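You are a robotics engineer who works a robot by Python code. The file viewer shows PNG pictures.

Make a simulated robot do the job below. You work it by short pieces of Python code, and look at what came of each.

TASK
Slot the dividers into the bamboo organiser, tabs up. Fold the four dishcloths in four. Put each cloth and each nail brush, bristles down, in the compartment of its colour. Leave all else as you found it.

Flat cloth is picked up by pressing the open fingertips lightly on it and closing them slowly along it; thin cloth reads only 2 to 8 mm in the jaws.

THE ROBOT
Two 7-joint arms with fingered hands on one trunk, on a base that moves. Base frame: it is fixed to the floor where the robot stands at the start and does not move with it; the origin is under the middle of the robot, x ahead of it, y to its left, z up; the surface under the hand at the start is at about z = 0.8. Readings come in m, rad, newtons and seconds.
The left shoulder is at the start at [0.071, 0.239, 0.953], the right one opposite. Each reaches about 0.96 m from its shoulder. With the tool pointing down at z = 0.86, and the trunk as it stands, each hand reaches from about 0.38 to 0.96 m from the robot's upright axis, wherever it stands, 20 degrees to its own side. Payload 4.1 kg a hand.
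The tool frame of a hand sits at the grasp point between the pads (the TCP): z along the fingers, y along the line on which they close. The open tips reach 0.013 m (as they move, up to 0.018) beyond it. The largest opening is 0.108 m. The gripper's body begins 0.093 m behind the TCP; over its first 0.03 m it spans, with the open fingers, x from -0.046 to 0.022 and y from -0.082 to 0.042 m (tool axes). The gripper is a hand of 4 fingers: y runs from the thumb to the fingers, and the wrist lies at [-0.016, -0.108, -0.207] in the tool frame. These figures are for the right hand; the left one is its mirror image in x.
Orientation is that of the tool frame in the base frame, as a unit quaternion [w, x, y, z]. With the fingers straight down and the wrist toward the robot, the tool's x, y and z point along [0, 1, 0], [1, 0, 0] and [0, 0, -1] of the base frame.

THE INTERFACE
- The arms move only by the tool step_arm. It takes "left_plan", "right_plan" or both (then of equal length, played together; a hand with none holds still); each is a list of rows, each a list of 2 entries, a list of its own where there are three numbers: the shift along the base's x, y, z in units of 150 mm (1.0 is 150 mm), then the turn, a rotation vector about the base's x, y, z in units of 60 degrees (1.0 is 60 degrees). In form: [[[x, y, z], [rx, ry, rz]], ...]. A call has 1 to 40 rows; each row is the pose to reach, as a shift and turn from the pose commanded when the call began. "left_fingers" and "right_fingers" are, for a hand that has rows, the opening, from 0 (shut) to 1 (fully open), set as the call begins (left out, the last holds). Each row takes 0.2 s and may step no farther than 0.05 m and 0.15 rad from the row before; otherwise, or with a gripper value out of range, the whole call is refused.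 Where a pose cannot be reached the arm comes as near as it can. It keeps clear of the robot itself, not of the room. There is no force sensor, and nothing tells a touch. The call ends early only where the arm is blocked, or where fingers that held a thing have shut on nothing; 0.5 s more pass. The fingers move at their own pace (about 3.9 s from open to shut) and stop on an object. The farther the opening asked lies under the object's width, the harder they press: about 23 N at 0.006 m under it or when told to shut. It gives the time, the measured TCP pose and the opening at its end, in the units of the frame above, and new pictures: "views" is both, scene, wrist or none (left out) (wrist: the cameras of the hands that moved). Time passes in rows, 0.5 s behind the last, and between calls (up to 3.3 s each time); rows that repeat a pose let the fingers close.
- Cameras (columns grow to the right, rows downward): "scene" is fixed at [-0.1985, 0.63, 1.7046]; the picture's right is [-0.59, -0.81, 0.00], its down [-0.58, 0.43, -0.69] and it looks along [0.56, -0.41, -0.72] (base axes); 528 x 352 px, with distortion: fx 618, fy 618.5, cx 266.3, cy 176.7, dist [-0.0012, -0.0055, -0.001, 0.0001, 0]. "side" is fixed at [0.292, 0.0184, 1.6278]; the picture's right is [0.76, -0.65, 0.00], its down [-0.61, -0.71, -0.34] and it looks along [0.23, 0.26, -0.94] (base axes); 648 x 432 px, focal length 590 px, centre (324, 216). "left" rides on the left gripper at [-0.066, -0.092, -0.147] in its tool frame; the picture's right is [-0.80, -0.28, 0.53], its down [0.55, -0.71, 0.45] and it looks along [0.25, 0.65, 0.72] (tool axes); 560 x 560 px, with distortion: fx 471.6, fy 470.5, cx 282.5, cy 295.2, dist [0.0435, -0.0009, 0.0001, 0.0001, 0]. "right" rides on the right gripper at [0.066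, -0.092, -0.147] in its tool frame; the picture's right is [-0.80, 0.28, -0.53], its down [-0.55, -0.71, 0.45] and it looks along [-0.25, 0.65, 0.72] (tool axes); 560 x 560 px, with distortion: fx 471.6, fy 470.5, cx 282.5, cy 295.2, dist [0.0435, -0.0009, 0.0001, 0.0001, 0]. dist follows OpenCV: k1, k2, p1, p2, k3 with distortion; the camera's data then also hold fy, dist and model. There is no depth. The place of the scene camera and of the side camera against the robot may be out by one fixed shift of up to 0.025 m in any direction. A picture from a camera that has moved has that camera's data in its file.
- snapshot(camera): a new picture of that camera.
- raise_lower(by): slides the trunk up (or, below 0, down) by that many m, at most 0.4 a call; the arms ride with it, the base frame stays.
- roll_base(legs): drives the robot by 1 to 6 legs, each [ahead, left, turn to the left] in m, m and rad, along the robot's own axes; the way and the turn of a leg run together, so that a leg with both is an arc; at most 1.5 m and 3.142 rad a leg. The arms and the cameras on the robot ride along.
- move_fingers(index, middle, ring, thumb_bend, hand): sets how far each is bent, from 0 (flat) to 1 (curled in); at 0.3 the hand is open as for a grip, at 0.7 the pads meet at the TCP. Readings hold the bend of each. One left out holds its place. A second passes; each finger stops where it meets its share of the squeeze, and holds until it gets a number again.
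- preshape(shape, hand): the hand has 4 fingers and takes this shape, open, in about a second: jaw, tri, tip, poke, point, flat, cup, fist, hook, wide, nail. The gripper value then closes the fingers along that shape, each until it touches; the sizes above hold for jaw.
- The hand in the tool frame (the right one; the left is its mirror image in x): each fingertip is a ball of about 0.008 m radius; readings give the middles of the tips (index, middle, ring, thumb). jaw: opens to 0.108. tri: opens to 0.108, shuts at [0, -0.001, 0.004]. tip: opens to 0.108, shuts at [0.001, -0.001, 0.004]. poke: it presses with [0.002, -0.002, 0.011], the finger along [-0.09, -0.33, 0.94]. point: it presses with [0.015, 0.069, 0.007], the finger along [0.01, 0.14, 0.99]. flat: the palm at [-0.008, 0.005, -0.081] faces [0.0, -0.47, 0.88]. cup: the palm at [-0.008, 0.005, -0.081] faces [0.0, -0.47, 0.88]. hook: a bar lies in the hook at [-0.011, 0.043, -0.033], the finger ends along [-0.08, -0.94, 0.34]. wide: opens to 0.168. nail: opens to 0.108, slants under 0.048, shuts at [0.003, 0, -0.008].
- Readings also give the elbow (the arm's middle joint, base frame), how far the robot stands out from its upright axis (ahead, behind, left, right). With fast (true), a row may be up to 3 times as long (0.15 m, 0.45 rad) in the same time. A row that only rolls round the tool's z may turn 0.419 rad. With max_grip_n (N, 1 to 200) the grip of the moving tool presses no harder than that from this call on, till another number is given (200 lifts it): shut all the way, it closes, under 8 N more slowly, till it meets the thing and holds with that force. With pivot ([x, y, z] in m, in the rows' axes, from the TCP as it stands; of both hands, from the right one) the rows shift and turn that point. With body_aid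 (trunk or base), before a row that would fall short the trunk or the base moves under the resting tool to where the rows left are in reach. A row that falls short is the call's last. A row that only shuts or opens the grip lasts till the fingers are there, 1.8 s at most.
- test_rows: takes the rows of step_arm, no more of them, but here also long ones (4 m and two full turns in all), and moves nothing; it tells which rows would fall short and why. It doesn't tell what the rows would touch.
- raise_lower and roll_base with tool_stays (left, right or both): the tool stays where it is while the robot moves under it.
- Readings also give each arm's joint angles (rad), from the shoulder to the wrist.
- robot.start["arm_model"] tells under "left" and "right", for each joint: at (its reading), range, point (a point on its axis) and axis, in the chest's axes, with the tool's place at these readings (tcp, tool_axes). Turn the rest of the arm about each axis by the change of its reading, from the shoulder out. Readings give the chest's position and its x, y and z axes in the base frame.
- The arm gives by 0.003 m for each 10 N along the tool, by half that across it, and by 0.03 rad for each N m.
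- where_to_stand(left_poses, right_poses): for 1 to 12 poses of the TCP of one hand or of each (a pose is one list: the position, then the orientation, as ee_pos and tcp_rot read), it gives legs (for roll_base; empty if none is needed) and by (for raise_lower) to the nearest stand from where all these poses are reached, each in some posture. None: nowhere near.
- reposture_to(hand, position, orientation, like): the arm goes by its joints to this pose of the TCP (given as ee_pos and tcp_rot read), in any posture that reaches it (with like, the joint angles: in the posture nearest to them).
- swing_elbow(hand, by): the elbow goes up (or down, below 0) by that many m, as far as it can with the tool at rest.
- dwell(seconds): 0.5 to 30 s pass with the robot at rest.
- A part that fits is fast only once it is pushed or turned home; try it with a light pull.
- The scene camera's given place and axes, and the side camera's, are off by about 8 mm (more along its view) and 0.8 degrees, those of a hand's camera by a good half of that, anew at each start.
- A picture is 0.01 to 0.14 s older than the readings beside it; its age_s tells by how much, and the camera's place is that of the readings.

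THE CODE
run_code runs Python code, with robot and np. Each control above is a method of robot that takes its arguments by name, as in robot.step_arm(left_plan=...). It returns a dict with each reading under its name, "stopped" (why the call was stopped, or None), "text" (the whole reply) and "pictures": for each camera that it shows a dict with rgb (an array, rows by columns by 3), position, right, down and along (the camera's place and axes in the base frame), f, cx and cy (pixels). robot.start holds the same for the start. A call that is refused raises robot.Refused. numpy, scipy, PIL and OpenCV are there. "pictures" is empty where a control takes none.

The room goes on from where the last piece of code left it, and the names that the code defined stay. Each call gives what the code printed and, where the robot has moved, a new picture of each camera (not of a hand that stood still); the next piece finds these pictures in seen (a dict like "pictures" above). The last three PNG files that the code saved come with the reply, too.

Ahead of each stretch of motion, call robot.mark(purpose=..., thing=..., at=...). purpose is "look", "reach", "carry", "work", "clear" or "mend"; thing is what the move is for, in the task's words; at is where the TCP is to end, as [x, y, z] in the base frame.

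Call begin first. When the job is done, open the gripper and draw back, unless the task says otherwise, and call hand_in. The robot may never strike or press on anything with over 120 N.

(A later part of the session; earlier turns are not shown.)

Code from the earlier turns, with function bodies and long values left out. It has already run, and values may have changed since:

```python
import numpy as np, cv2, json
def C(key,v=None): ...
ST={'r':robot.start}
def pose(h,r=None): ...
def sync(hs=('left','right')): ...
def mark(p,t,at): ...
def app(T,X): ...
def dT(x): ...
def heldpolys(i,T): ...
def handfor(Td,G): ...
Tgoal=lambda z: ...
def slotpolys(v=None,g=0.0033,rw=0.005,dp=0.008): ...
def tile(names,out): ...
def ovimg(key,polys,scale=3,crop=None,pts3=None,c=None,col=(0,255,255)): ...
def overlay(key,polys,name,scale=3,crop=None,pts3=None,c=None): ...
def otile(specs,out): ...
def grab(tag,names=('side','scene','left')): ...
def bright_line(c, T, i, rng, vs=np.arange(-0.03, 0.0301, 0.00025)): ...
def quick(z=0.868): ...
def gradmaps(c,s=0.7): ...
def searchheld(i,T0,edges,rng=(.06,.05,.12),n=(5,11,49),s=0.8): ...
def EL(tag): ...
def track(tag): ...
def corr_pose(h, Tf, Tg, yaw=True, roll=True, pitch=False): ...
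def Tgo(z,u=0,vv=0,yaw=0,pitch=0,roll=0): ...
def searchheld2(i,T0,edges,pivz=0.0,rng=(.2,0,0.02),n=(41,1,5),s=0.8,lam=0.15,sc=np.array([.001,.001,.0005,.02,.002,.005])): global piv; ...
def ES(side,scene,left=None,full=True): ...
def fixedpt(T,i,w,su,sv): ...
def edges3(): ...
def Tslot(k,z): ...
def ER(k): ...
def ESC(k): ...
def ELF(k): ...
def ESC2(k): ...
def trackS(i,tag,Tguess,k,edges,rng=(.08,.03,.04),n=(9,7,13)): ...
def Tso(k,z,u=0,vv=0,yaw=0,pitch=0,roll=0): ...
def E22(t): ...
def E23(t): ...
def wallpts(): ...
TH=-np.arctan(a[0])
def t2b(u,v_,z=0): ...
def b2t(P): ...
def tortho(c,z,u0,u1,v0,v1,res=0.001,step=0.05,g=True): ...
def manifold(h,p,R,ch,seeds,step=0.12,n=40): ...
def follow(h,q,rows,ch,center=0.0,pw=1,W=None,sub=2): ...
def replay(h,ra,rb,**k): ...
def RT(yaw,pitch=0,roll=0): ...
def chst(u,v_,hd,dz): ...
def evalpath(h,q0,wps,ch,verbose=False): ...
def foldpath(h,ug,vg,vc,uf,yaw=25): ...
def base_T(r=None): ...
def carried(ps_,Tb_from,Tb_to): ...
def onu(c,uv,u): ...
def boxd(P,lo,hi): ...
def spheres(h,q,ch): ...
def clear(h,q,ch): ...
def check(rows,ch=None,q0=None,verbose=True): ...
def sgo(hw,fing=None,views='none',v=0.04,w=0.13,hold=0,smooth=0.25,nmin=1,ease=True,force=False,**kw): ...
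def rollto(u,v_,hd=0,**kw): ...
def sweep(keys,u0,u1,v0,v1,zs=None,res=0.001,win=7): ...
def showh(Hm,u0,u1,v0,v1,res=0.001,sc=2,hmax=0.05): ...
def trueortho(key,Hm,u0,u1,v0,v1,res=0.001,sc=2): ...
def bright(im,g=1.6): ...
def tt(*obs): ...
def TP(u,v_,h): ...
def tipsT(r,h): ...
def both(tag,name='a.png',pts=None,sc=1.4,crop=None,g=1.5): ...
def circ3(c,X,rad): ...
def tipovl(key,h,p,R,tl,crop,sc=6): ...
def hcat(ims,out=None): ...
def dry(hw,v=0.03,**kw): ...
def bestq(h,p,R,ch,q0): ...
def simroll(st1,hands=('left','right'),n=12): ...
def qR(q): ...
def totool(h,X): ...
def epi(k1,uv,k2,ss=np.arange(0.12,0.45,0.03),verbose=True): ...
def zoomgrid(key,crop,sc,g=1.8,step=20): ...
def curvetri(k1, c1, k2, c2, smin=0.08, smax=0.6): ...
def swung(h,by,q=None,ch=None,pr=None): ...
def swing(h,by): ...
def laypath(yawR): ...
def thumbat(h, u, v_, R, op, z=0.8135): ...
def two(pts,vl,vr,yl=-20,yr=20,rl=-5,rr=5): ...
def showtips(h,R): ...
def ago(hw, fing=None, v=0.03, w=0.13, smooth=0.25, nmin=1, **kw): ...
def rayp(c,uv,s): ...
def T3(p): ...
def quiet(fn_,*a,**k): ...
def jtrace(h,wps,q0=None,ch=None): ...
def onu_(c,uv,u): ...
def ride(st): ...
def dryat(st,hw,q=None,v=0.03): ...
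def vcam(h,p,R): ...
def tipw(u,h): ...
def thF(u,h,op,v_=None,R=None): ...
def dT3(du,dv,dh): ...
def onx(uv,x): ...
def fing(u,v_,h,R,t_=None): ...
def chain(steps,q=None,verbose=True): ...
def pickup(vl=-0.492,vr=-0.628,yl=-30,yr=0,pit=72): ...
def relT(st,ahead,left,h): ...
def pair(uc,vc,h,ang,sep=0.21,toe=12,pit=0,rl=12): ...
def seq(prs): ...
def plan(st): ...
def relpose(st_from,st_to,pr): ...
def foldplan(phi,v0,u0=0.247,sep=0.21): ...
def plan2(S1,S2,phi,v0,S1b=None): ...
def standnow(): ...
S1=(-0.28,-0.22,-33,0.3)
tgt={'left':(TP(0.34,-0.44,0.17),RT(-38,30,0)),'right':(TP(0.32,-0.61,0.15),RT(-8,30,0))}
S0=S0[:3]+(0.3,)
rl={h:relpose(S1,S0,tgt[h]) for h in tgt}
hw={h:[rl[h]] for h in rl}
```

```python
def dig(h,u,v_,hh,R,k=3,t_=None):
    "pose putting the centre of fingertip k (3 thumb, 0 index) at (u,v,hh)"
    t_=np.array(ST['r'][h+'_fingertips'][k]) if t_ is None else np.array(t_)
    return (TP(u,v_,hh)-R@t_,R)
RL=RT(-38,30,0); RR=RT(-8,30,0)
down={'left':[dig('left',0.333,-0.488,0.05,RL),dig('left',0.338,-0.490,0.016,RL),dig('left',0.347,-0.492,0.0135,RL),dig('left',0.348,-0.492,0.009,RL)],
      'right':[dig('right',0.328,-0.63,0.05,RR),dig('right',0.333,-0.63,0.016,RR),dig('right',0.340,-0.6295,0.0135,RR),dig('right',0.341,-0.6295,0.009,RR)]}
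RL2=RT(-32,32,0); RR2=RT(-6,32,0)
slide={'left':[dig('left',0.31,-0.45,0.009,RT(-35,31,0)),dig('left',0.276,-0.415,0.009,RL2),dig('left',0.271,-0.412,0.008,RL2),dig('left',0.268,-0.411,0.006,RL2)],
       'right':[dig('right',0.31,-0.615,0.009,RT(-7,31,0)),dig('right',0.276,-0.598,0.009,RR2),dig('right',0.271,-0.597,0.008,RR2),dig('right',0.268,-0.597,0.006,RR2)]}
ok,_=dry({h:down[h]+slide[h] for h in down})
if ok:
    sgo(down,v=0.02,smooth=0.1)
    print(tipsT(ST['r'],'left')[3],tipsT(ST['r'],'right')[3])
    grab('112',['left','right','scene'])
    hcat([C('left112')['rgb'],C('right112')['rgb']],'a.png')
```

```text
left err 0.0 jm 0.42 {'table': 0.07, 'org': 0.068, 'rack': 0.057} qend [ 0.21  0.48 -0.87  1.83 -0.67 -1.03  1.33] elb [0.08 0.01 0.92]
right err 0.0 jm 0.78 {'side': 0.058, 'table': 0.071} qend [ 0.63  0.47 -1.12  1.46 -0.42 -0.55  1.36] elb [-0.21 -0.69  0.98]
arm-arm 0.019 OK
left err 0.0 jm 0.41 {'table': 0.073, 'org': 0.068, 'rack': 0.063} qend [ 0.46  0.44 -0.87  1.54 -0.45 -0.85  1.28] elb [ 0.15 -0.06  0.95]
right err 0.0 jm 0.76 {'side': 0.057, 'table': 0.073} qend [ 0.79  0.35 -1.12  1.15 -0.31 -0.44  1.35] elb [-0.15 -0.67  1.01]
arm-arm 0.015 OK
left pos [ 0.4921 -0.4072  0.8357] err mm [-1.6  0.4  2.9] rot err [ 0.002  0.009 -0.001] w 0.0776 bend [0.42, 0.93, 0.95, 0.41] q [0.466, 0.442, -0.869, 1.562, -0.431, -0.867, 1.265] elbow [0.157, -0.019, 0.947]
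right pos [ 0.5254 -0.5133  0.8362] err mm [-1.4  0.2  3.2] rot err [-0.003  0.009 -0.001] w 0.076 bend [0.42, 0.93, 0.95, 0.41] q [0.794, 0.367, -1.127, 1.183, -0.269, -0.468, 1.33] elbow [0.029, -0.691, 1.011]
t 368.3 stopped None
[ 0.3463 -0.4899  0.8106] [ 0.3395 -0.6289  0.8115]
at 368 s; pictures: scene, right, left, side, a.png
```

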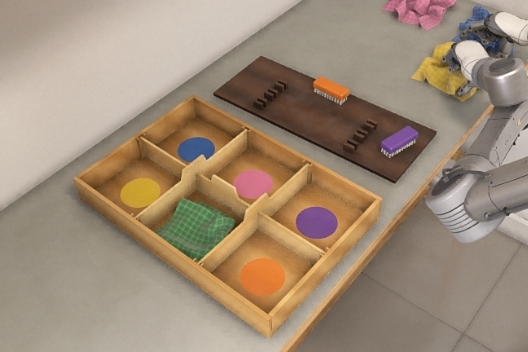

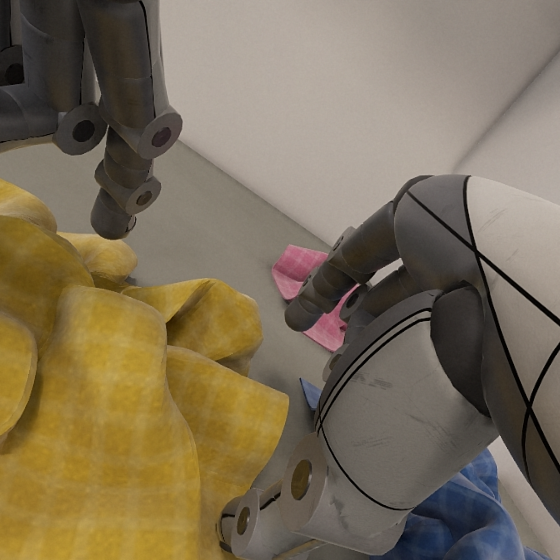

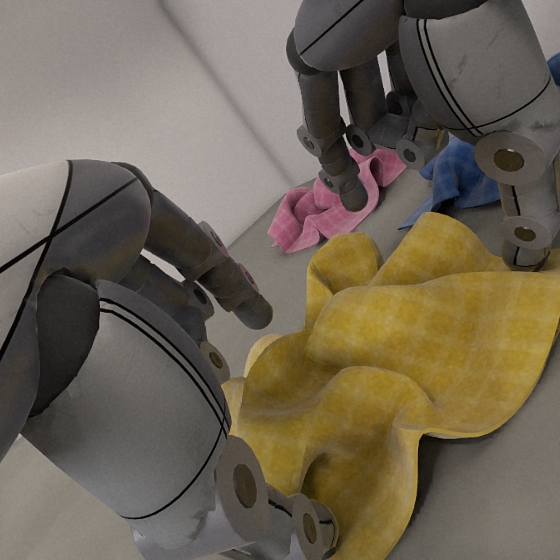

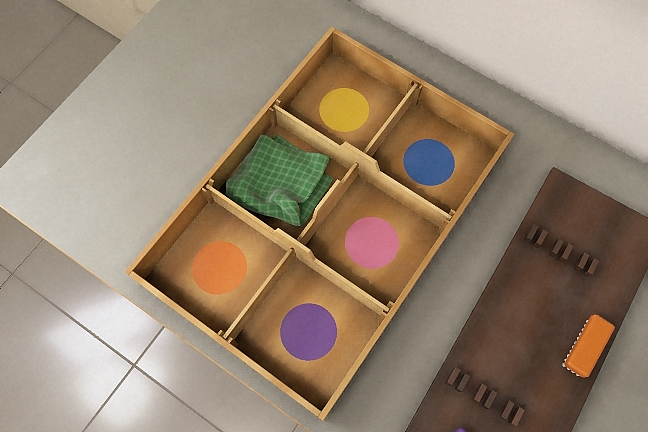

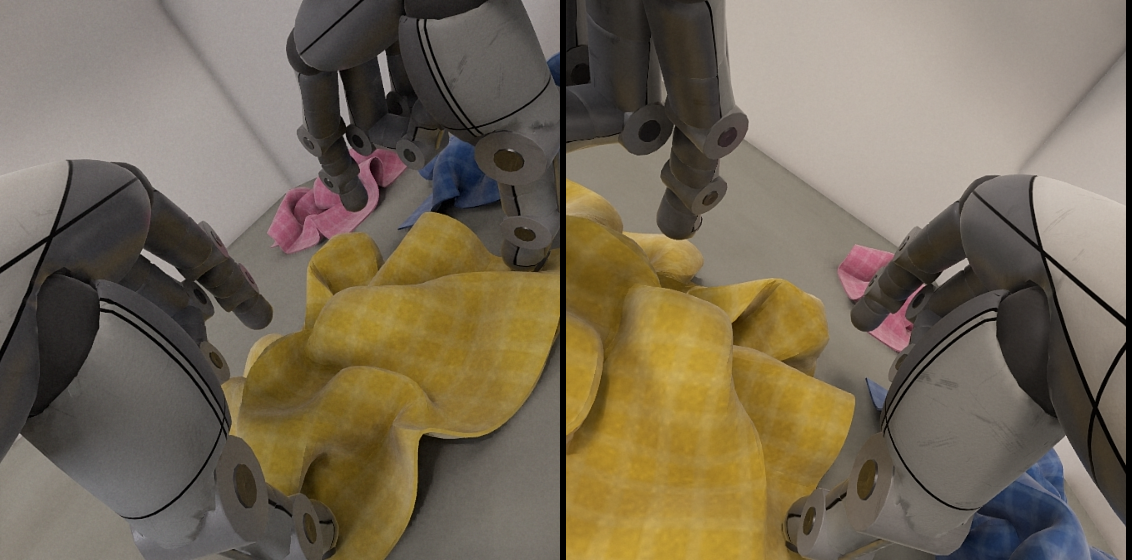

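```python
mark('work','yellow dishcloth',TP(0.30,-0.50,0.03))
tl=[0.005,-0.045,0.0026]; tr=[-0.0049,-0.0459,0.0024]
H=0.0108
slide={'left':[dig('left',0.344,-0.488,H,RL,t_=tl),dig('left',0.31,-0.45,H,RT(-35,31,0),t_=tl),dig('left',0.277,-0.415,H,RL2,t_=tl),dig('left',0.272,-0.412,H-0.001,RL2,t_=tl),dig('left',0.269,-0.411,H-0.003,RL2,t_=tl)],
       'right':[dig('right',0.338,-0.628,H,RR,t_=tr),dig('right',0.31,-0.615,H,RT(-7,31,0),t_=tr),dig('right',0.277,-0.598,H,RR2,t_=tr),dig('right',0.272,-0.597,H-0.001,RR2,t_=tr),dig('right',0.269,-0.597,H-0.003,RR2,t_=tr)]}
sgo(slide,v=0.011,smooth=0.05)
print(tipsT(ST['r'],'left')[3],tipsT(ST['r'],'right')[3])
grab('113',['left','right','scene'])
off={'left':[dig('left',0.262,-0.409,0.02,RT(-30,38,0),t_=tl),dig('left',0.228,-0.395,0.012,RT(-26,52,0),t_=tl),dig('left',0.222,-0.395,-0.022,RT(-24,62,0),t_=tl)],
     'right':[dig('right',0.262,-0.597,0.02,RT(-6,38,0),t_=tr),dig('right',0.226,-0.597,0.012,RT(-5,52,0),t_=tr),dig('right',0.22,-0.597,-0.022,RT(-5,62,0),t_=tr)]}
sgo(off,fing={'left':0.5,'right':0.5},v=0.02)
grab('114',['left','right','scene'])
hcat([C('left113')['rgb'],C('right113')['rgb'],zoomgrid('scene113',(410,30,528,130),5,1.2,20)],'b.png')
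hcat([C('left114')['rgb'],C('right114')['rgb'],zoomgrid('scene114',(410,30,528,130),5,1.2,20)],'a.png')
```

```text
left err 0.0 jm 0.68 {'table': 0.072, 'org': 0.079, 'rack': 0.058} qend [ 0.22  0.48 -0.87  1.83 -0.66 -1.03  1.32] elb [0.08 0.01 0.92]
right err 0.0 jm 0.75 {'table': 0.073} qend [ 0.63  0.46 -1.11  1.46 -0.41 -0.54  1.34] elb [-0.21 -0.69  0.98]
arm-arm 0.016 OK
left pos [ 0.3985 -0.3443  0.8351] err mm [0.7 1.1 2.2] rot err [ 0.004 -0.    -0.005] w 0.0772 bend [0.42, 0.93, 0.95, 0.4] q [0.218, 0.487, -0.874, 1.852, -0.654, -1.04, 1.309] elbow [0.078, 0.037, 0.917]
right pos [ 0.4478 -0.4987  0.833 ] err mm [ 0.1  0.4 -0.2] rot err [-0.005 -0.001 -0.005] w 0.0784 bend [0.42, 0.93, 0.95, 0.39] q [0.63, 0.468, -1.114, 1.475, -0.417, -0.562, 1.353] elbow [-0.034, -0.722, 0.98]
t 371.4 stopped None
[ 0.2717 -0.4102  0.8091] [ 0.2662 -0.5973  0.8033]
left err 0.0 jm 0.68 {'table': 0.075, 'rack': 0.061} qend [ 0.06  0.39 -0.94  1.54 -1.61 -1.15  2.  ] elb [0.01 0.03 0.89]
right err 0.0 jm 0.14 {'table': 0.076} qend [ 0.06 -0.26  0.03  1.26 -1.11  0.59  0.82] elb [-0.26 -0.4   0.88]
arm-arm 0.054 OK
left pos [ 0.3326 -0.3338  0.8178] err mm [ 0.2  0.2 -0.2] rot err [ 0.003  0.003 -0.   ] w 0.0562 bend [0.5, 0.93, 0.95, 0.49] q [0.068, 0.405, -0.96, 1.543, -1.597, -1.169, 1.99] elbow [0.011, 0.032, 0.894]
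right pos [ 0.3824 -0.5127  0.8188] err mm [0.3 1.2 0.1] rot err [-0.001 -0.003 -0.002] w 0.0554 bend [0.5, 0.93, 0.95, 0.49] q [0.539, 0.564, -1.216, 1.271, -1.768, -0.775, 2.656] elbow [-0.08, -0.748, 0.974]
t 374.1 stopped None
at 374 s; pictures: scene, right, left, side, b.png, a.png
```

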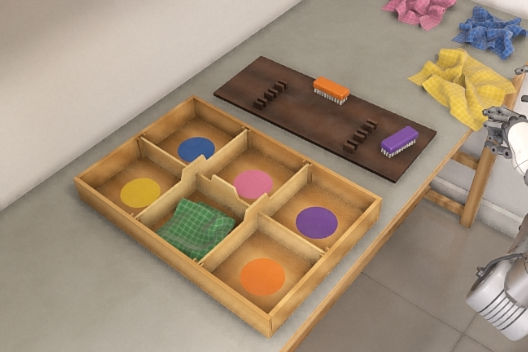

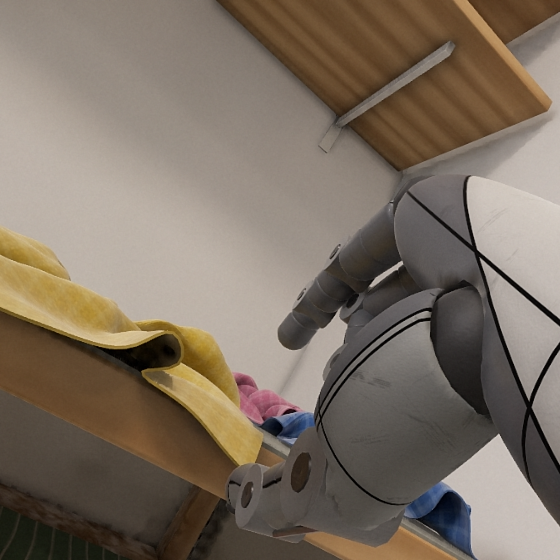

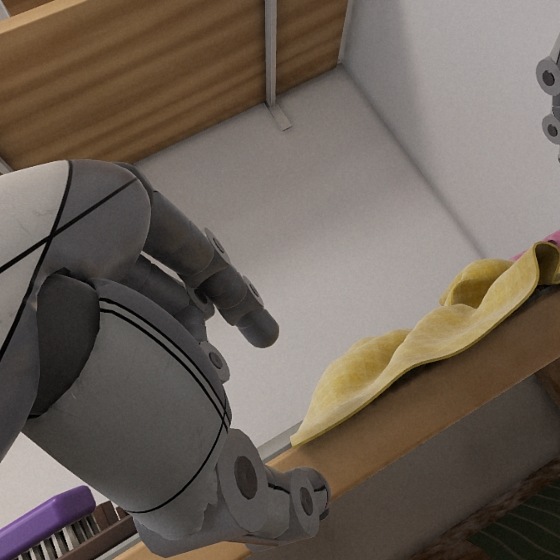

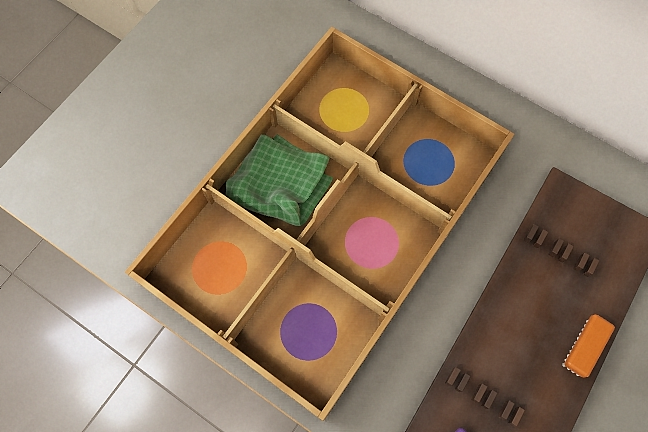

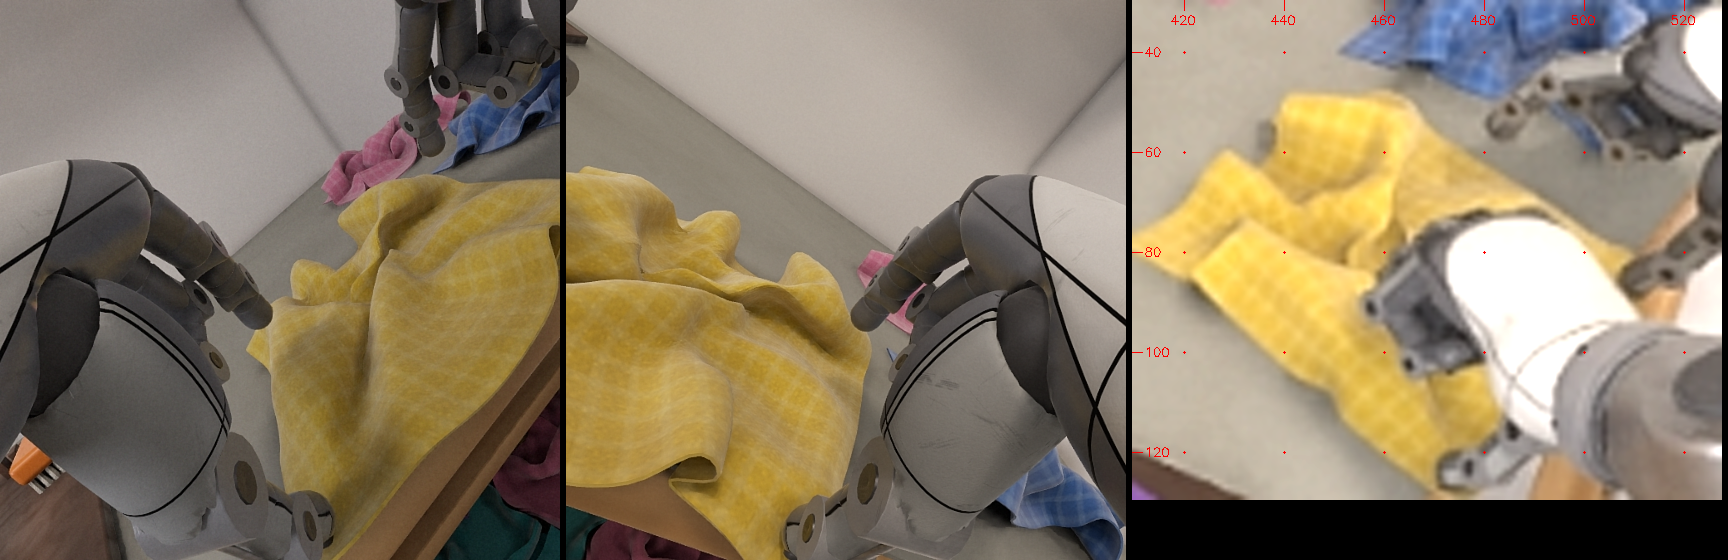

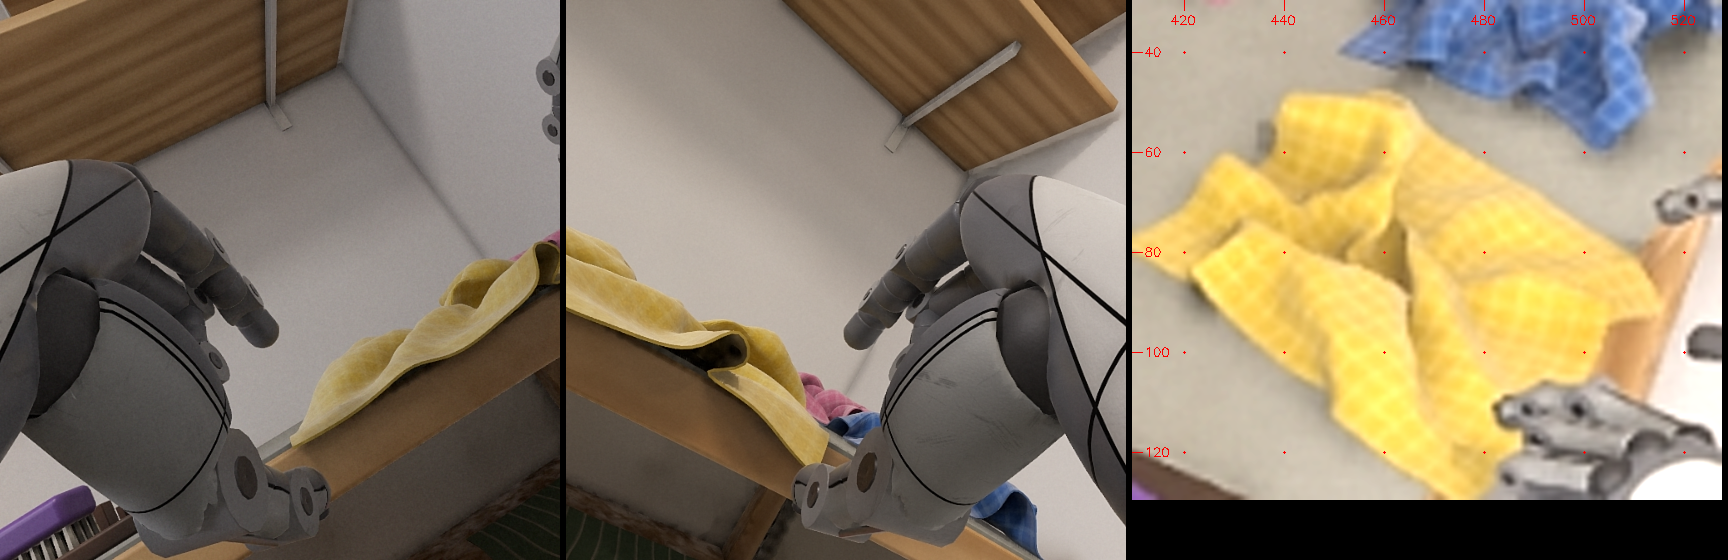

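```python
hcat([zoomgrid('left114',(260,380,400,500),5,2.0,10),zoomgrid('right114',(170,380,300,500),5,2.0,10),zoomgrid('scene114',(455,70,528,145),7,1.2,10)],'a.png')
print('NL',[onu_(C('left114'),(293,447),u_) for u_ in (0.25,0.255,0.26,0.265)])
print('NR',[onu_(C('right114'),(248,474),u_) for u_ in (0.25,0.255,0.26,0.265)])
print(tt(('right114',(248,474)),('scene114',(513.5,93))))
```

```text
NL [array([ 0.25  , -0.4027,  0.0001]), array([ 0.255 , -0.4028, -0.0002]), array([ 0.26  , -0.4029, -0.0004]), array([ 0.265 , -0.4031, -0.0006])]
NR [array([ 0.25  , -0.6027, -0.0122]), array([ 0.255 , -0.6053, -0.0128]), array([ 0.26  , -0.6078, -0.0135]), array([ 0.265 , -0.6104, -0.0141])]
[ 0.2561 -0.6035 -0.0154] [array([-7.6,  3. ]), array([ 0.9, -1.2])]
[ 0.2561 -0.6035 -0.0154]
at 374 s; pictures: a.png
```

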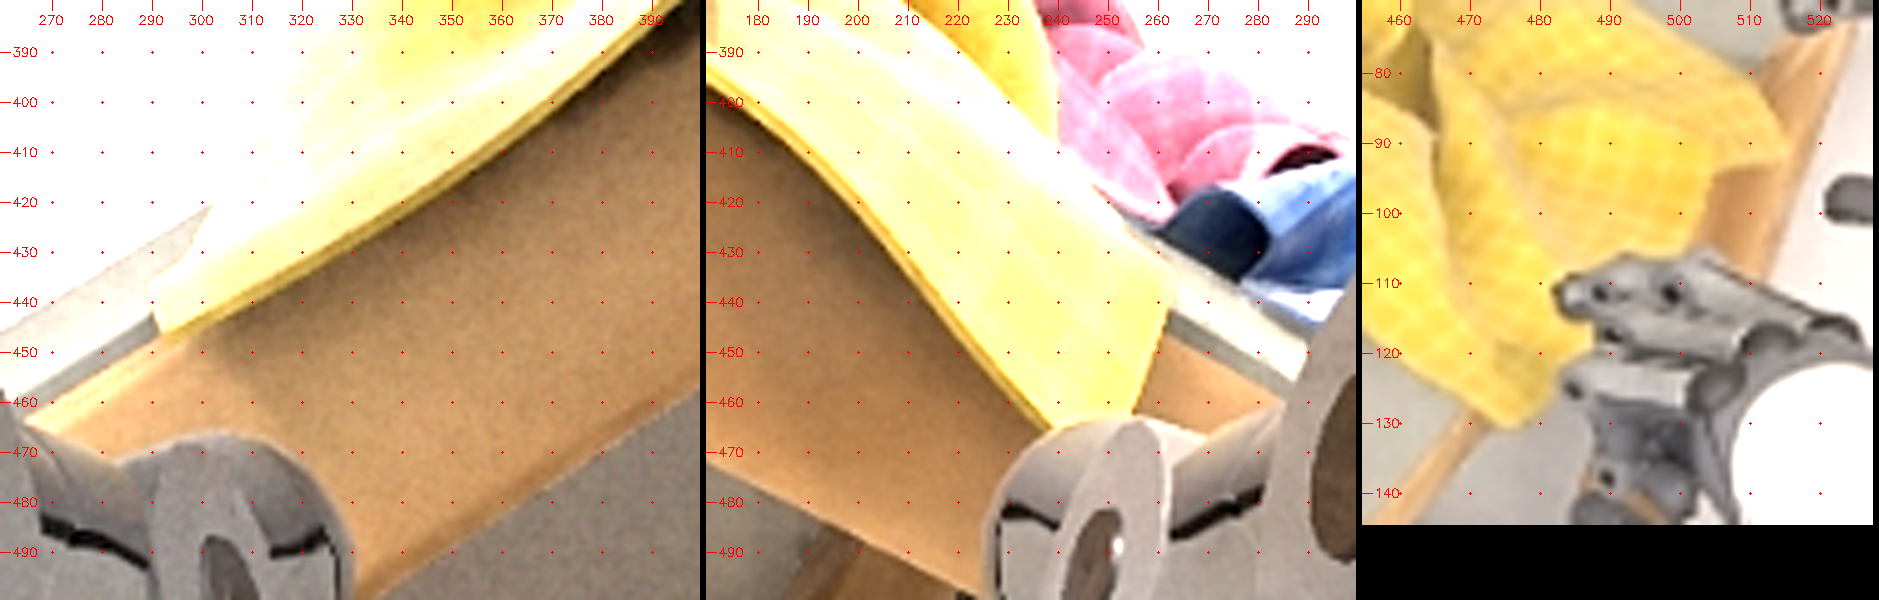

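```python
print(tt(('left114',(293,447)),('scene114',(476,131))))
print(ST['r']['left_fingertips'],ST['r']['right_fingertips'])
mark('reach','yellow dishcloth',TP(0.27,-0.50,0.008))
RLa,RRa=RT(-22,62,0),RT(-5,62,0)
under={'left':[dig('left',0.24,-0.408,-0.02,RLa),dig('left',0.2635,-0.418,-0.019,RLa)],
       'right':[dig('right',0.24,-0.594,-0.027,RRa),dig('right',0.2635,-0.593,-0.026,RRa)]}
sgo(under,v=0.012)
print(tipsT(ST['r'],'left')[3],tipsT(ST['r'],'right')[3])
grab('115',['left','right'])
hcat([zoomgrid('left115',(220,340,420,540),4,2.0,20),zoomgrid('right115',(140,340,340,540),4,2.0,20)],'a.png')
```

```text
[ 0.2611 -0.4028 -0.0006] [array([-0.1,  0.5]), array([ 0. , -0.1])]
[ 0.2611 -0.4028 -0.0006]
[[0.0001, 0.0345, 0.0038], [0.0096, -0.0039, -0.0508], [0.0268, -0.0072, -0.0581], [0.0032, -0.0364, 0.0028]] [[0.0004, 0.0339, 0.0046], [-0.0106, -0.0044, -0.0515], [-0.0274, -0.0062, -0.0604], [-0.0031, -0.0347, 0.0032]]
left err 0.0 jm 0.77 {'table': 0.047, 'rack': 0.078} qend [ 0.14  0.36 -0.92  1.43 -1.56 -1.15  2.02] elb [ 0.04 -0.    0.89]
right err 0.0 jm 0.26 {'table': 0.049} qend [ 0.61  0.47 -1.25  1.1  -1.78 -0.79  2.74] elb [-0.22 -0.69  0.97]
arm-arm 0.034 OK
left pos [ 0.3748 -0.3419  0.8136] err mm [0.1 1.  0.1] rot err [-0.001 -0.004 -0.004] w 0.0562 bend [0.5, 0.93, 0.95, 0.49] q [0.136, 0.368, -0.92, 1.44, -1.573, -1.154, 2.021] elbow [0.033, 0.009, 0.894]
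right pos [ 0.4178 -0.5013  0.8053] err mm [0.2 0.5 0.2] rot err [ 0.001 -0.002 -0.001] w 0.0554 bend [0.5, 0.93, 0.95, 0.49] q [0.6, 0.475, -1.232, 1.114, -1.798, -0.778, 2.735] elbow [-0.048, -0.722, 0.973]
t 375.8 stopped None
[ 0.264  -0.4171  0.7801] [ 0.2639 -0.5925  0.7731]
at 376 s; pictures: scene, right, left, side, a.png
```

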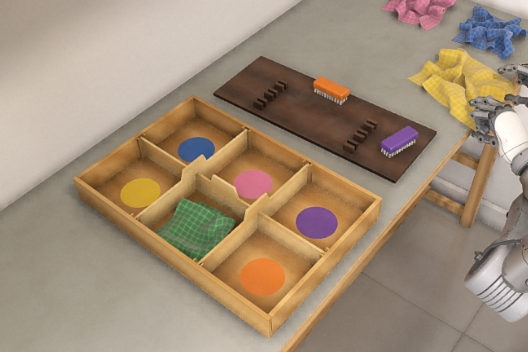

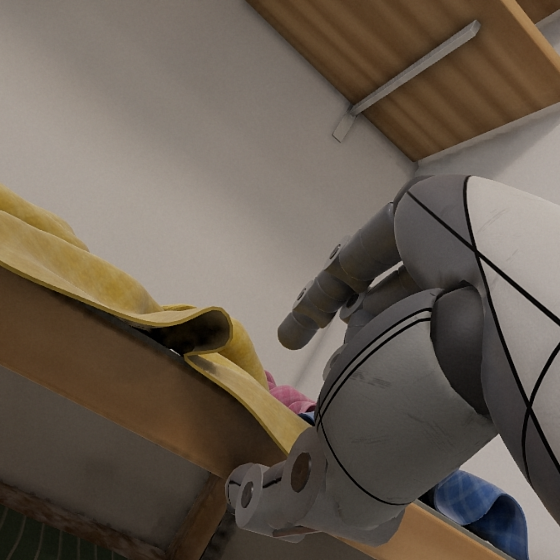

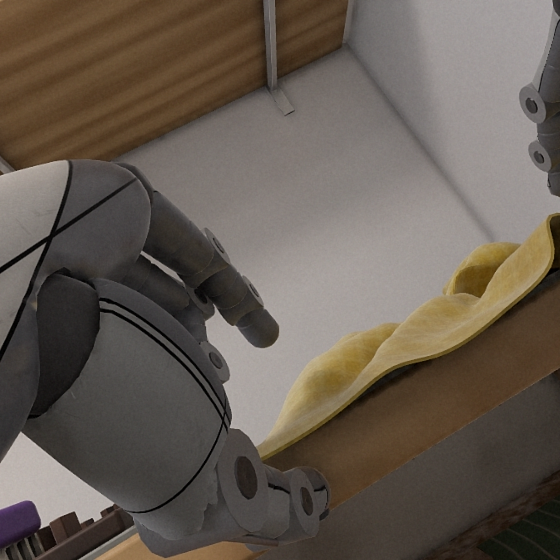

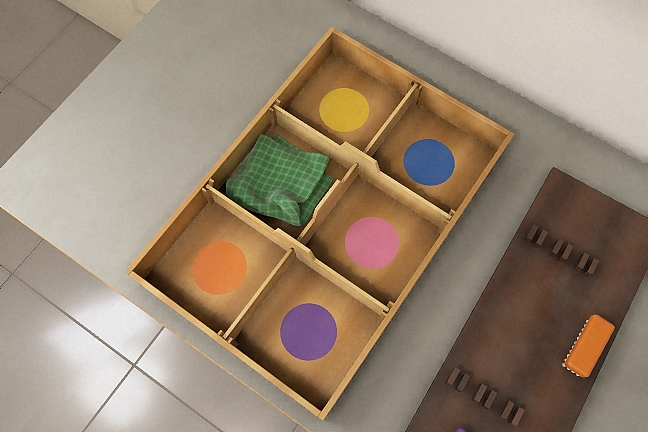

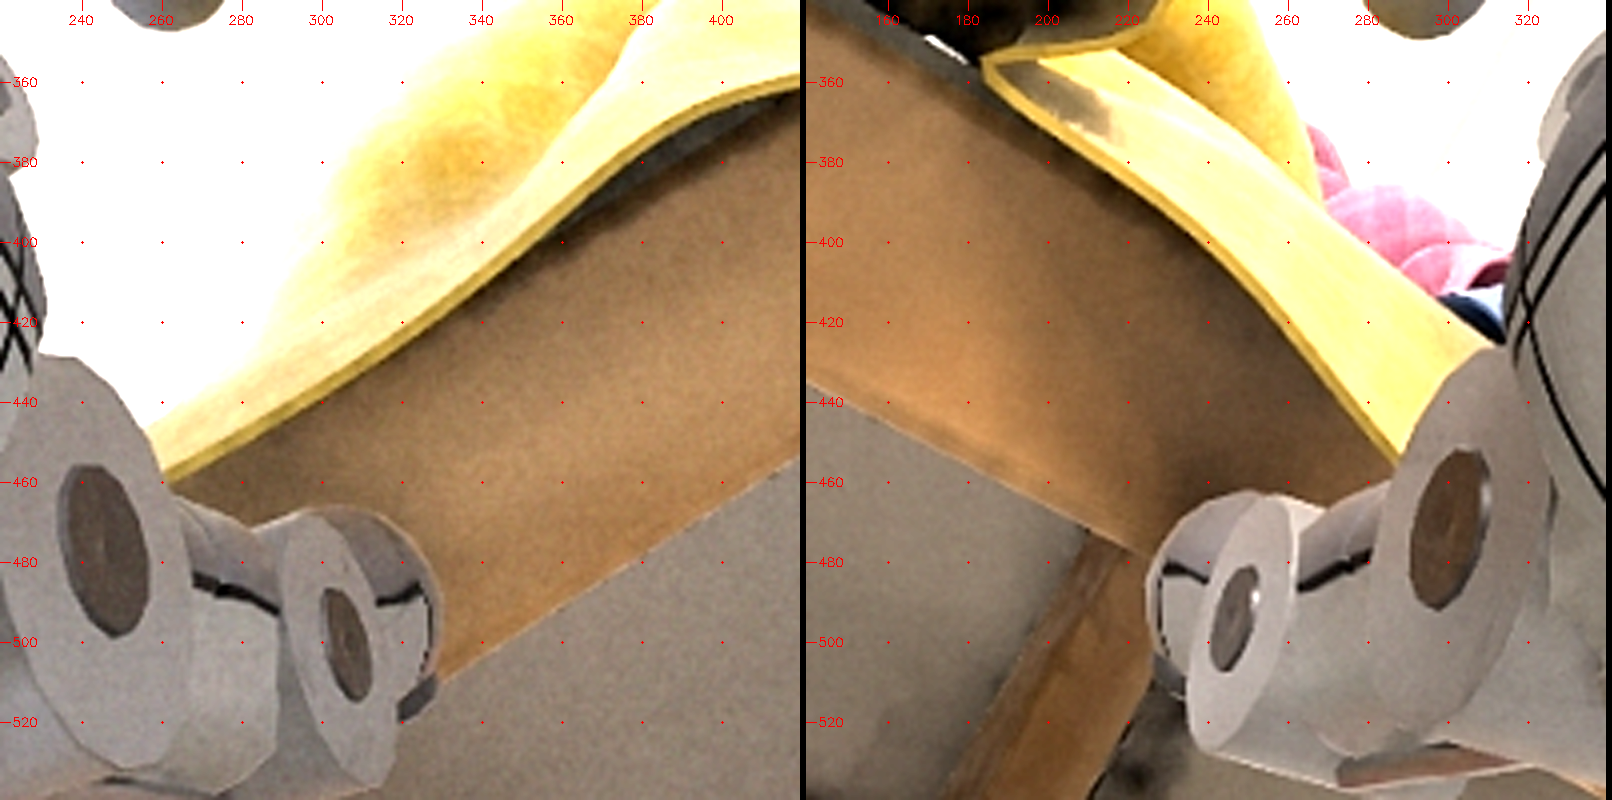

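```python
def tth(h,op): return [(0.0065*op)*(1 if h=='left' else -1),-(0.009+0.053*op),0.0033]
def tix(h,op): return [0,(0.008+0.053*op),0.0043]
RLb,RRb=RT(-20,36,0),RT(-5,36,0)
s1={'left':[dig('left',0.2895,-0.427,0.010,RLb,t_=tix('left',0.125))],
    'right':[dig('right',0.286,-0.5945,0.010,RRb,t_=tix('right',0.085))]}
for h,op in (('left',0.125),('right',0.085)):
    p_,R_=s1[h][0]; print(h,'thumb',T3(p_+R_@np.array(tth(h,op))))
s2={'left':[dig('left',0.278,-0.4225,0.0103,RLb,t_=tix('left',0.0))],
    'right':[dig('right',0.2785,-0.594,0.0103,RRb,t_=tix('right',0.0))]}
for h in s2:
    p_,R_=s2[h][0]; print(h,'thumb',T3(p_+R_@np.array(tth(h,0))))
sgo(s1,fing={'left':0.125,'right':0.085},nmin=9,ease=False)
for h in s1: print(tipsT(ST['r'],h)[[0,3]])
sgo(s2,fing={'left':0.0,'right':0.0},nmin=3,ease=False,hold=2,max_grip_n=10)
for h in s1: print(tipsT(ST['r'],h)[[0,3]], ST['r'][h+'_fingertips'])
grab('116',['left','right'])
hcat([zoomgrid('left116',(200,300,400,500),4,2.0,20),zoomgrid('right116',(160,300,360,500),4,2.0,20)],'a.png')
```

```text
left thumb [ 0.266 -0.418 -0.007]
right thumb [ 0.264 -0.593 -0.004]
left thumb [ 0.265 -0.418  0.001]
right thumb [ 0.264 -0.593  0.001]
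left err 0.0 jm 0.69 {'table': 0.047, 'rack': 0.062} qend [ 0.09  0.29 -0.8   1.7  -0.98 -1.08  1.44] elb [ 0.01 -0.01  0.88]
right err 0.0 jm 0.32 {'side': 0.095, 'table': 0.05} qend [ 0.61  0.54 -1.22  1.42 -0.8  -0.49  1.78] elb [-0.24 -0.71  0.98]
arm-arm 0.03 OK
left pos [ 0.3738 -0.3381  0.8045] err mm [0.1 0.5 0.6] rot err [-0.002 -0.002 -0.001] w 0.014 bend [0.68, 0.95, 0.96, 0.64] q [0.091, 0.298, -0.812, 1.712, -0.981, -1.098, 1.438] elbow [0.011, -0.007, 0.884]
right pos [ 0.4149 -0.5039  0.8061] err mm [0.4 1.1 1. ] rot err [-0.003 -0.004 -0.003] w 0.0101 bend [0.7, 0.97, 0.99, 0.66] q [0.607, 0.545, -1.213, 1.436, -0.801, -0.501, 1.773] elbow [-0.055, -0.745, 0.984]
t 378.1 stopped None
[[ 0.2853 -0.4257  0.807 ]
 [ 0.2668 -0.4182  0.7942]]
[[ 0.2814 -0.5909  0.8078]
 [ 0.2662 -0.5908  0.7982]]
left err 0.0 jm 0.7 {'table': 0.05, 'rack': 0.064} qend [ 0.08  0.3  -0.81  1.73 -0.98 -1.11  1.43] elb [ 0.01 -0.01  0.88]
right err 0.0 jm 0.95 {'side': 0.093, 'table': 0.056} qend [ 0.61  0.55 -1.22  1.45 -0.79 -0.5   1.77] elb [-0.24 -0.71  0.99]
arm-arm 0.031 OK
left pos [ 0.3673 -0.3371  0.8083] err mm [0.5 0.6 0.2] rot err [ 0.001 -0.002 -0.   ] w 0.0101 bend [0.7, 0.99, 1.0, 0.66] q [0.079, 0.298, -0.815, 1.737, -0.986, -1.108, 1.426] elbow [0.006, -0.006, 0.883]
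right pos [ 0.4111 -0.5053  0.8088] err mm [0.4 0.5 0.7] rot err [-0.002 -0.004 -0.004] w 0.0016 bend [0.7, 1.0, 1.0, 0.68] q [0.606, 0.557, -1.216, 1.459, -0.789, -0.515, 1.763] elbow [-0.057, -0.748, 0.986]
t 379.6 stopped None
[[ 0.2767 -0.4237  0.8115]
 [ 0.2632 -0.4179  0.8008]] [[-0.0022, 0.0082, 0.002], [0.0094, -0.0027, -0.0605], [0.0273, -0.0056, -0.0683], [-0.0014, -0.01, 0.002]]
[[ 0.2769 -0.59    0.8091]
 [ 0.2647 -0.5911  0.8021]] [[0.0034, 0.0055, 0.0037], [-0.008, -0.0013, -0.0621], [-0.0273, -0.0055, -0.0701], [0.0012, -0.0084, 0.0022]]
at 380 s; pictures: scene, right, left, side, a.png
```

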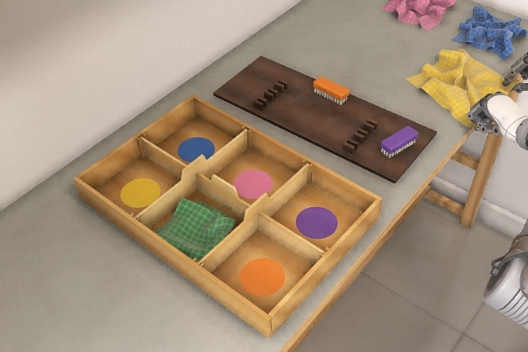

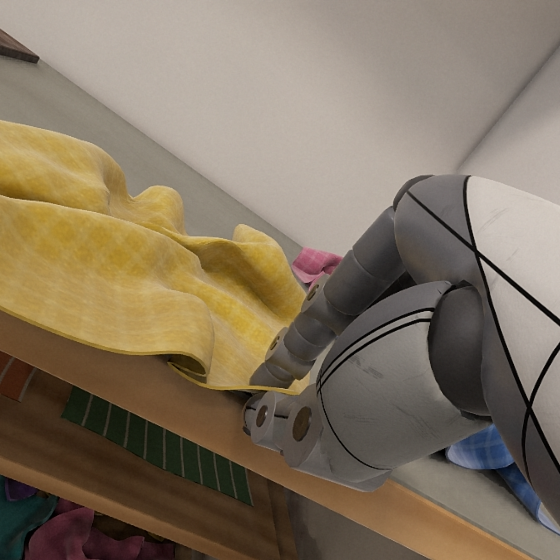

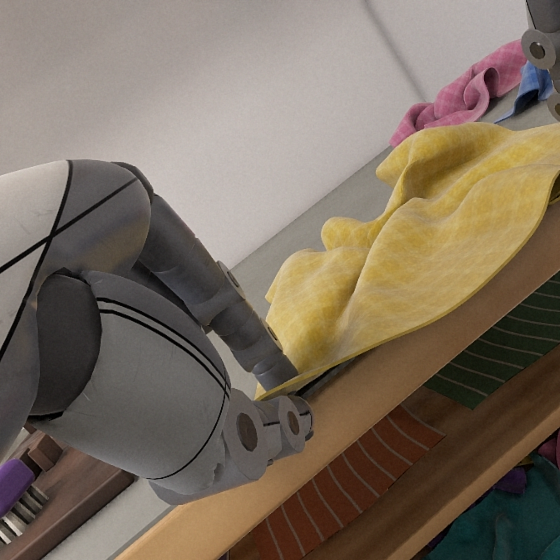

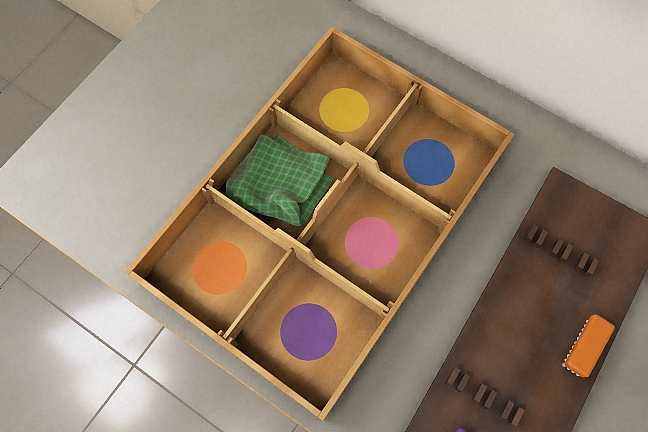

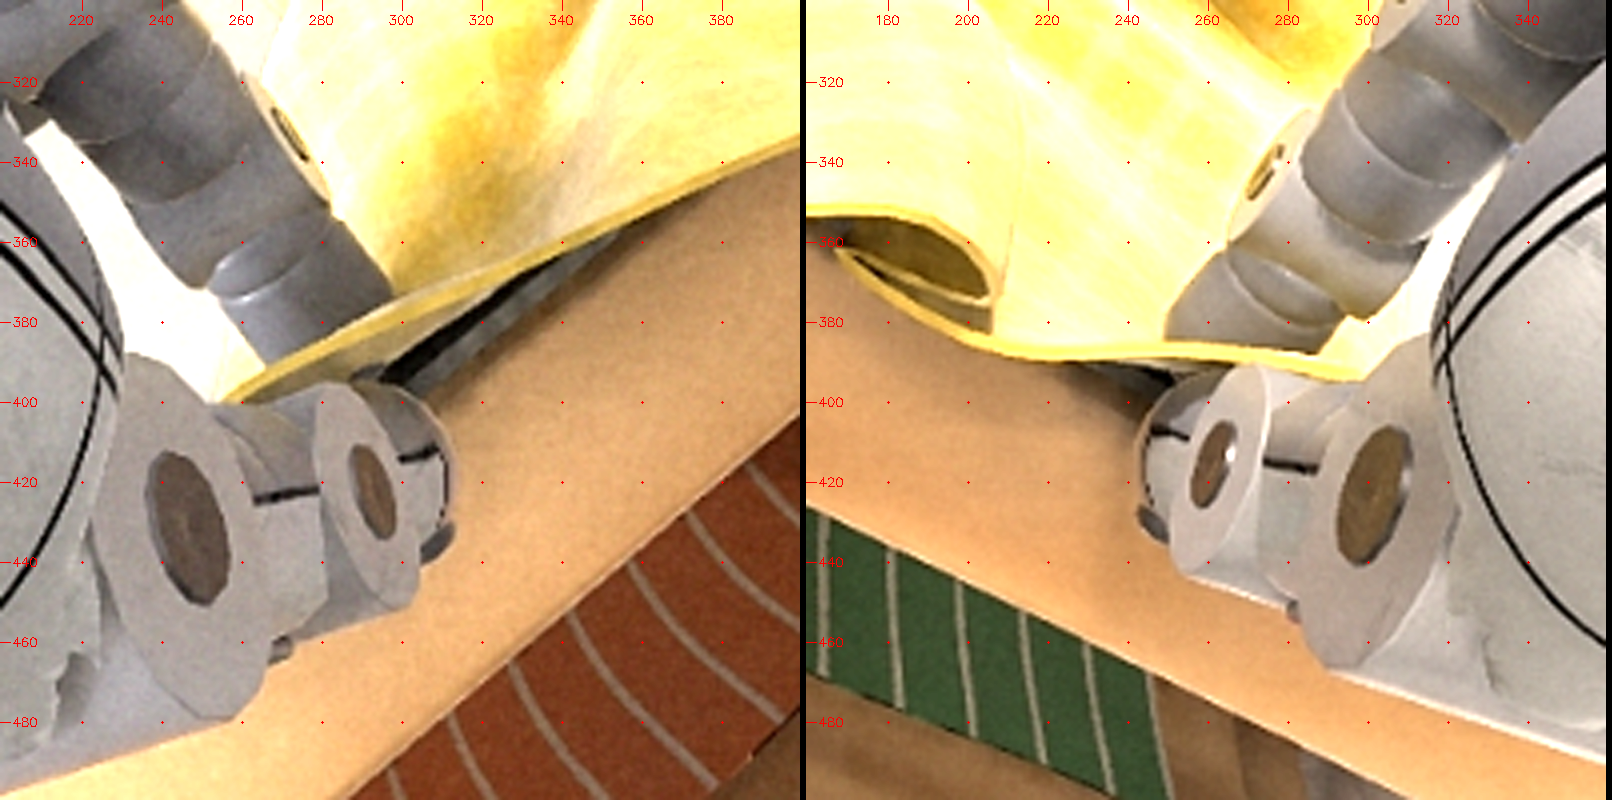

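```python
mark('work','yellow dishcloth',TP(0.29,-0.49,0.08))
hw={'left':[(TP(0.268,-0.415,0.025),RT(-20,34,0)),(TP(0.285,-0.392,0.07),RT(-22,25,-5))],
    'right':[(TP(0.268,-0.591,0.025),RT(-5,34,0)),(TP(0.275,-0.59,0.07),RT(0,25,5))]}
sgo(hw,v=0.012)
for h in hw: print(ST['r'][h+'_fingertips'],ST['r'][h+'_width'],ST['r'][h+'_bend'])
grab('117',['left','right','scene'])
hcat([C('left117')['rgb'],C('right117')['rgb'],zoomgrid('scene117',(400,20,528,130),5,1.2,20)],'a.png')
```

```text
left err 0.0 jm 0.46 {'table': 0.058, 'rack': 0.068} qend [ 0.12  0.39 -0.71  2.05 -0.52 -1.23  1.12] elb [0.04 0.01 0.9 ]
right err 0.0 jm 0.86 {'side': 0.029, 'table': 0.062} qend [ 0.92  0.72 -1.46  1.65 -0.19 -0.5   1.59] elb [-0.2  -0.77  1.09]
arm-arm 0.033 OK
left pos [ 0.3744 -0.307   0.869 ] err mm [-0.4  0.2  0. ] rot err [-0.002  0.001  0.002] w 0.0086 bend [0.71, 0.99, 1.0, 0.66] q [0.112, 0.393, -0.714, 2.058, -0.525, -1.234, 1.119] elbow [0.033, 0.023, 0.897]
right pos [ 0.4157 -0.5014  0.8697] err mm [ 0.5 -0.1  0.7] rot err [-0.005 -0.003  0.   ] w 0.0016 bend [0.7, 1.0, 1.0, 0.68] q [0.913, 0.721, -1.449, 1.667, -0.195, -0.508, 1.576] elbow [-0.001, -0.799, 1.09]
t 381.8 stopped None
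[[-0.0022, 0.0066, 0.0027], [0.0093, -0.0032, -0.0607], [0.0273, -0.0056, -0.0683], [-0.0014, -0.01, 0.002]] 0.0086 [0.71, 0.99, 1.0, 0.66]
[[0.0023, 0.0037, 0.0037], [-0.0093, -0.0019, -0.063], [-0.0268, -0.0047, -0.0713], [0.001, -0.0096, 0.0015]] 0.0016 [0.7, 1.0, 1.0, 0.68]
at 382 s; pictures: scene, right, left, side, a.png
```

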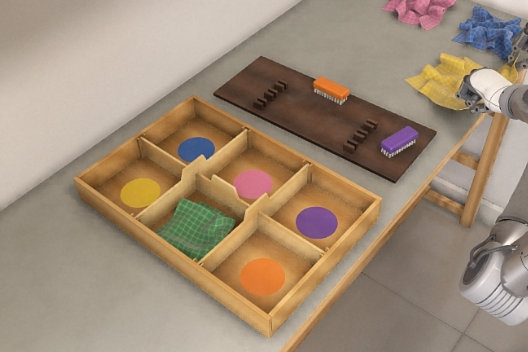

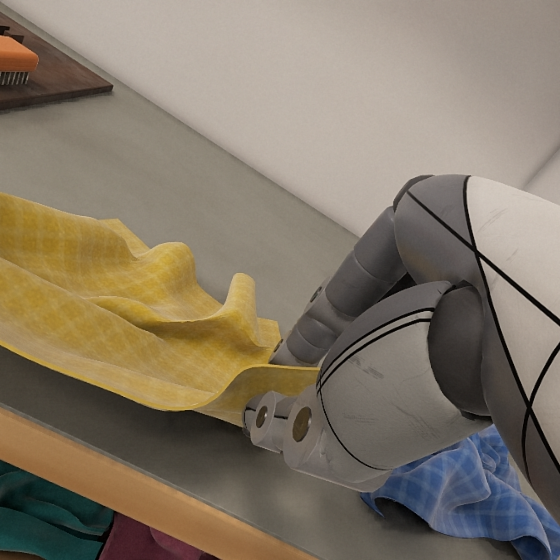

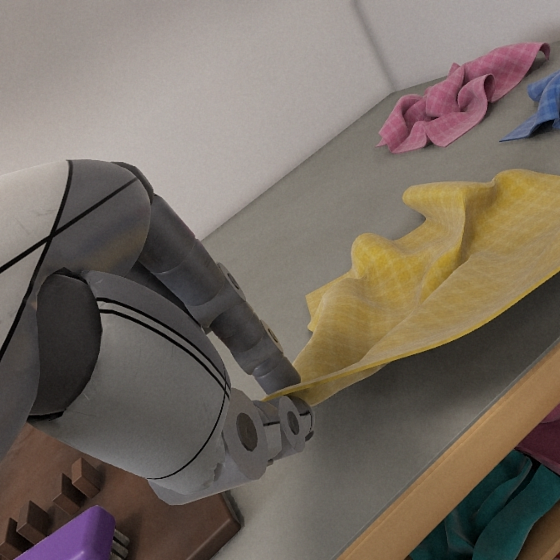

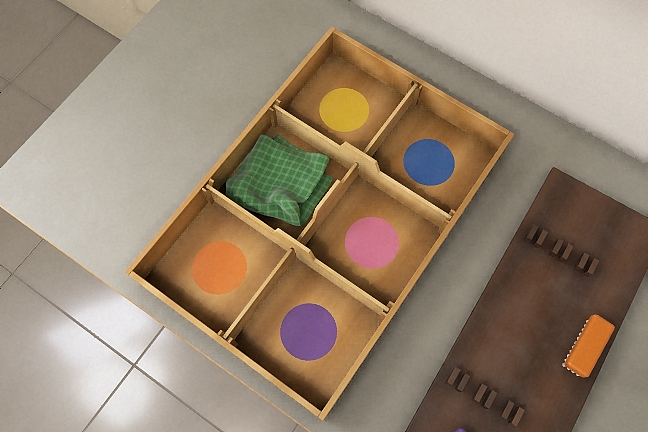

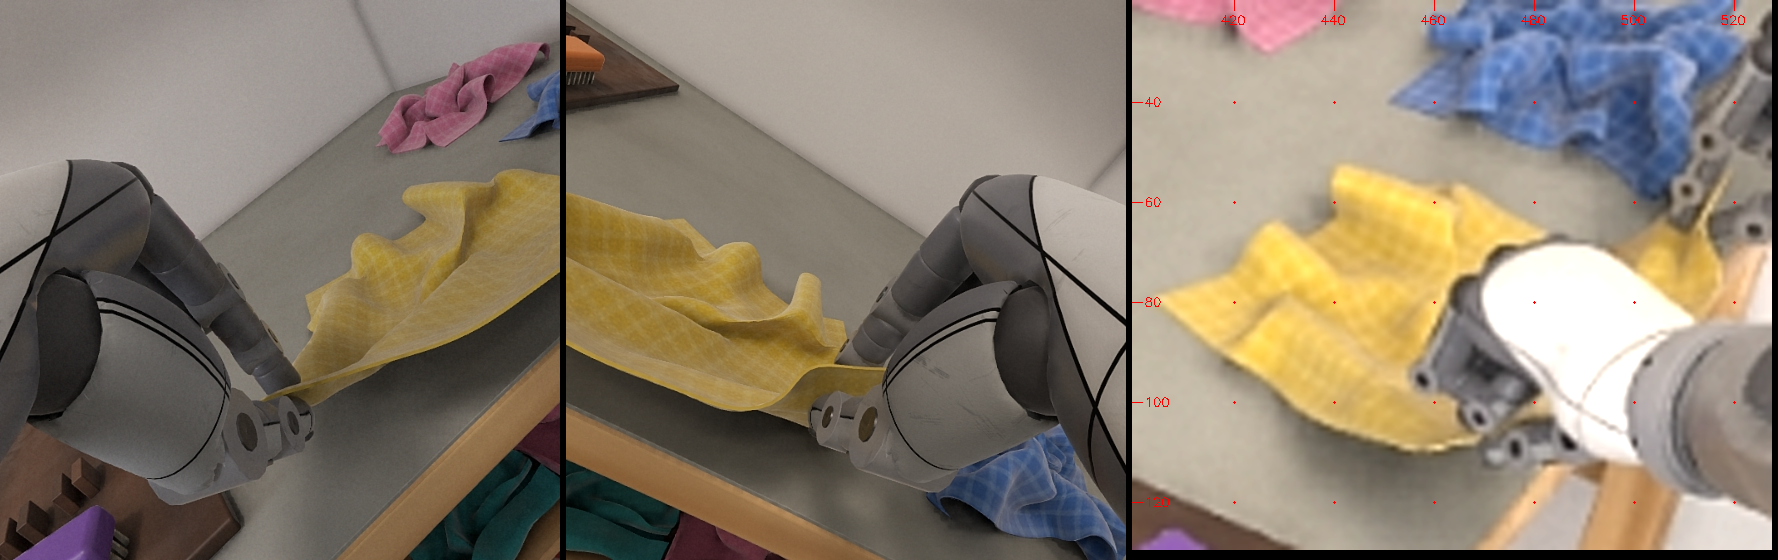

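```python
S2=(-0.09,-0.07,-60,0.3); PHI=12; V0=-0.47
Pf=foldplan(PHI,V0,sep=0.208)
S1n=standnow()[:3]+(0.3,)
st0=[relpose(S2,S1n,x) for x in Pf(0.09,0.29)]
print([T3(x[0]) for x in st0])
lift=seq([pair(0.30,-0.47,0.15,-20,0.206,10,18,8),pair(0.31,-0.44,0.23,-36,0.208,11,8,11),st0])
ok,q=dry(lift)
print(swung('right',-0.08))
```

```text
[array([ 0.428, -0.36 ,  0.29 ]), array([ 0.264, -0.487,  0.29 ])]
left err 0.0 jm 0.28 {'shelf': 0.059, 'org': 0.08, 'rack': 0.081} qend [ 0.78  0.93 -0.33  1.83  1.31 -1.43  0.29] elb [0.27 0.02 1.13]
right err 0.0 jm 0.42 {'side': 0.013} qend [ 1.48  0.57 -1.33  2.03  0.86 -1.53  1.96] elb [-0.07 -0.73  1.27]
arm-arm 0.096 OK
[ 0.6665  0.5981 -1.0854  1.7207  0.0917 -0.5964  0.9816]
at 382 s; pictures: none, as the robot has not moved
```

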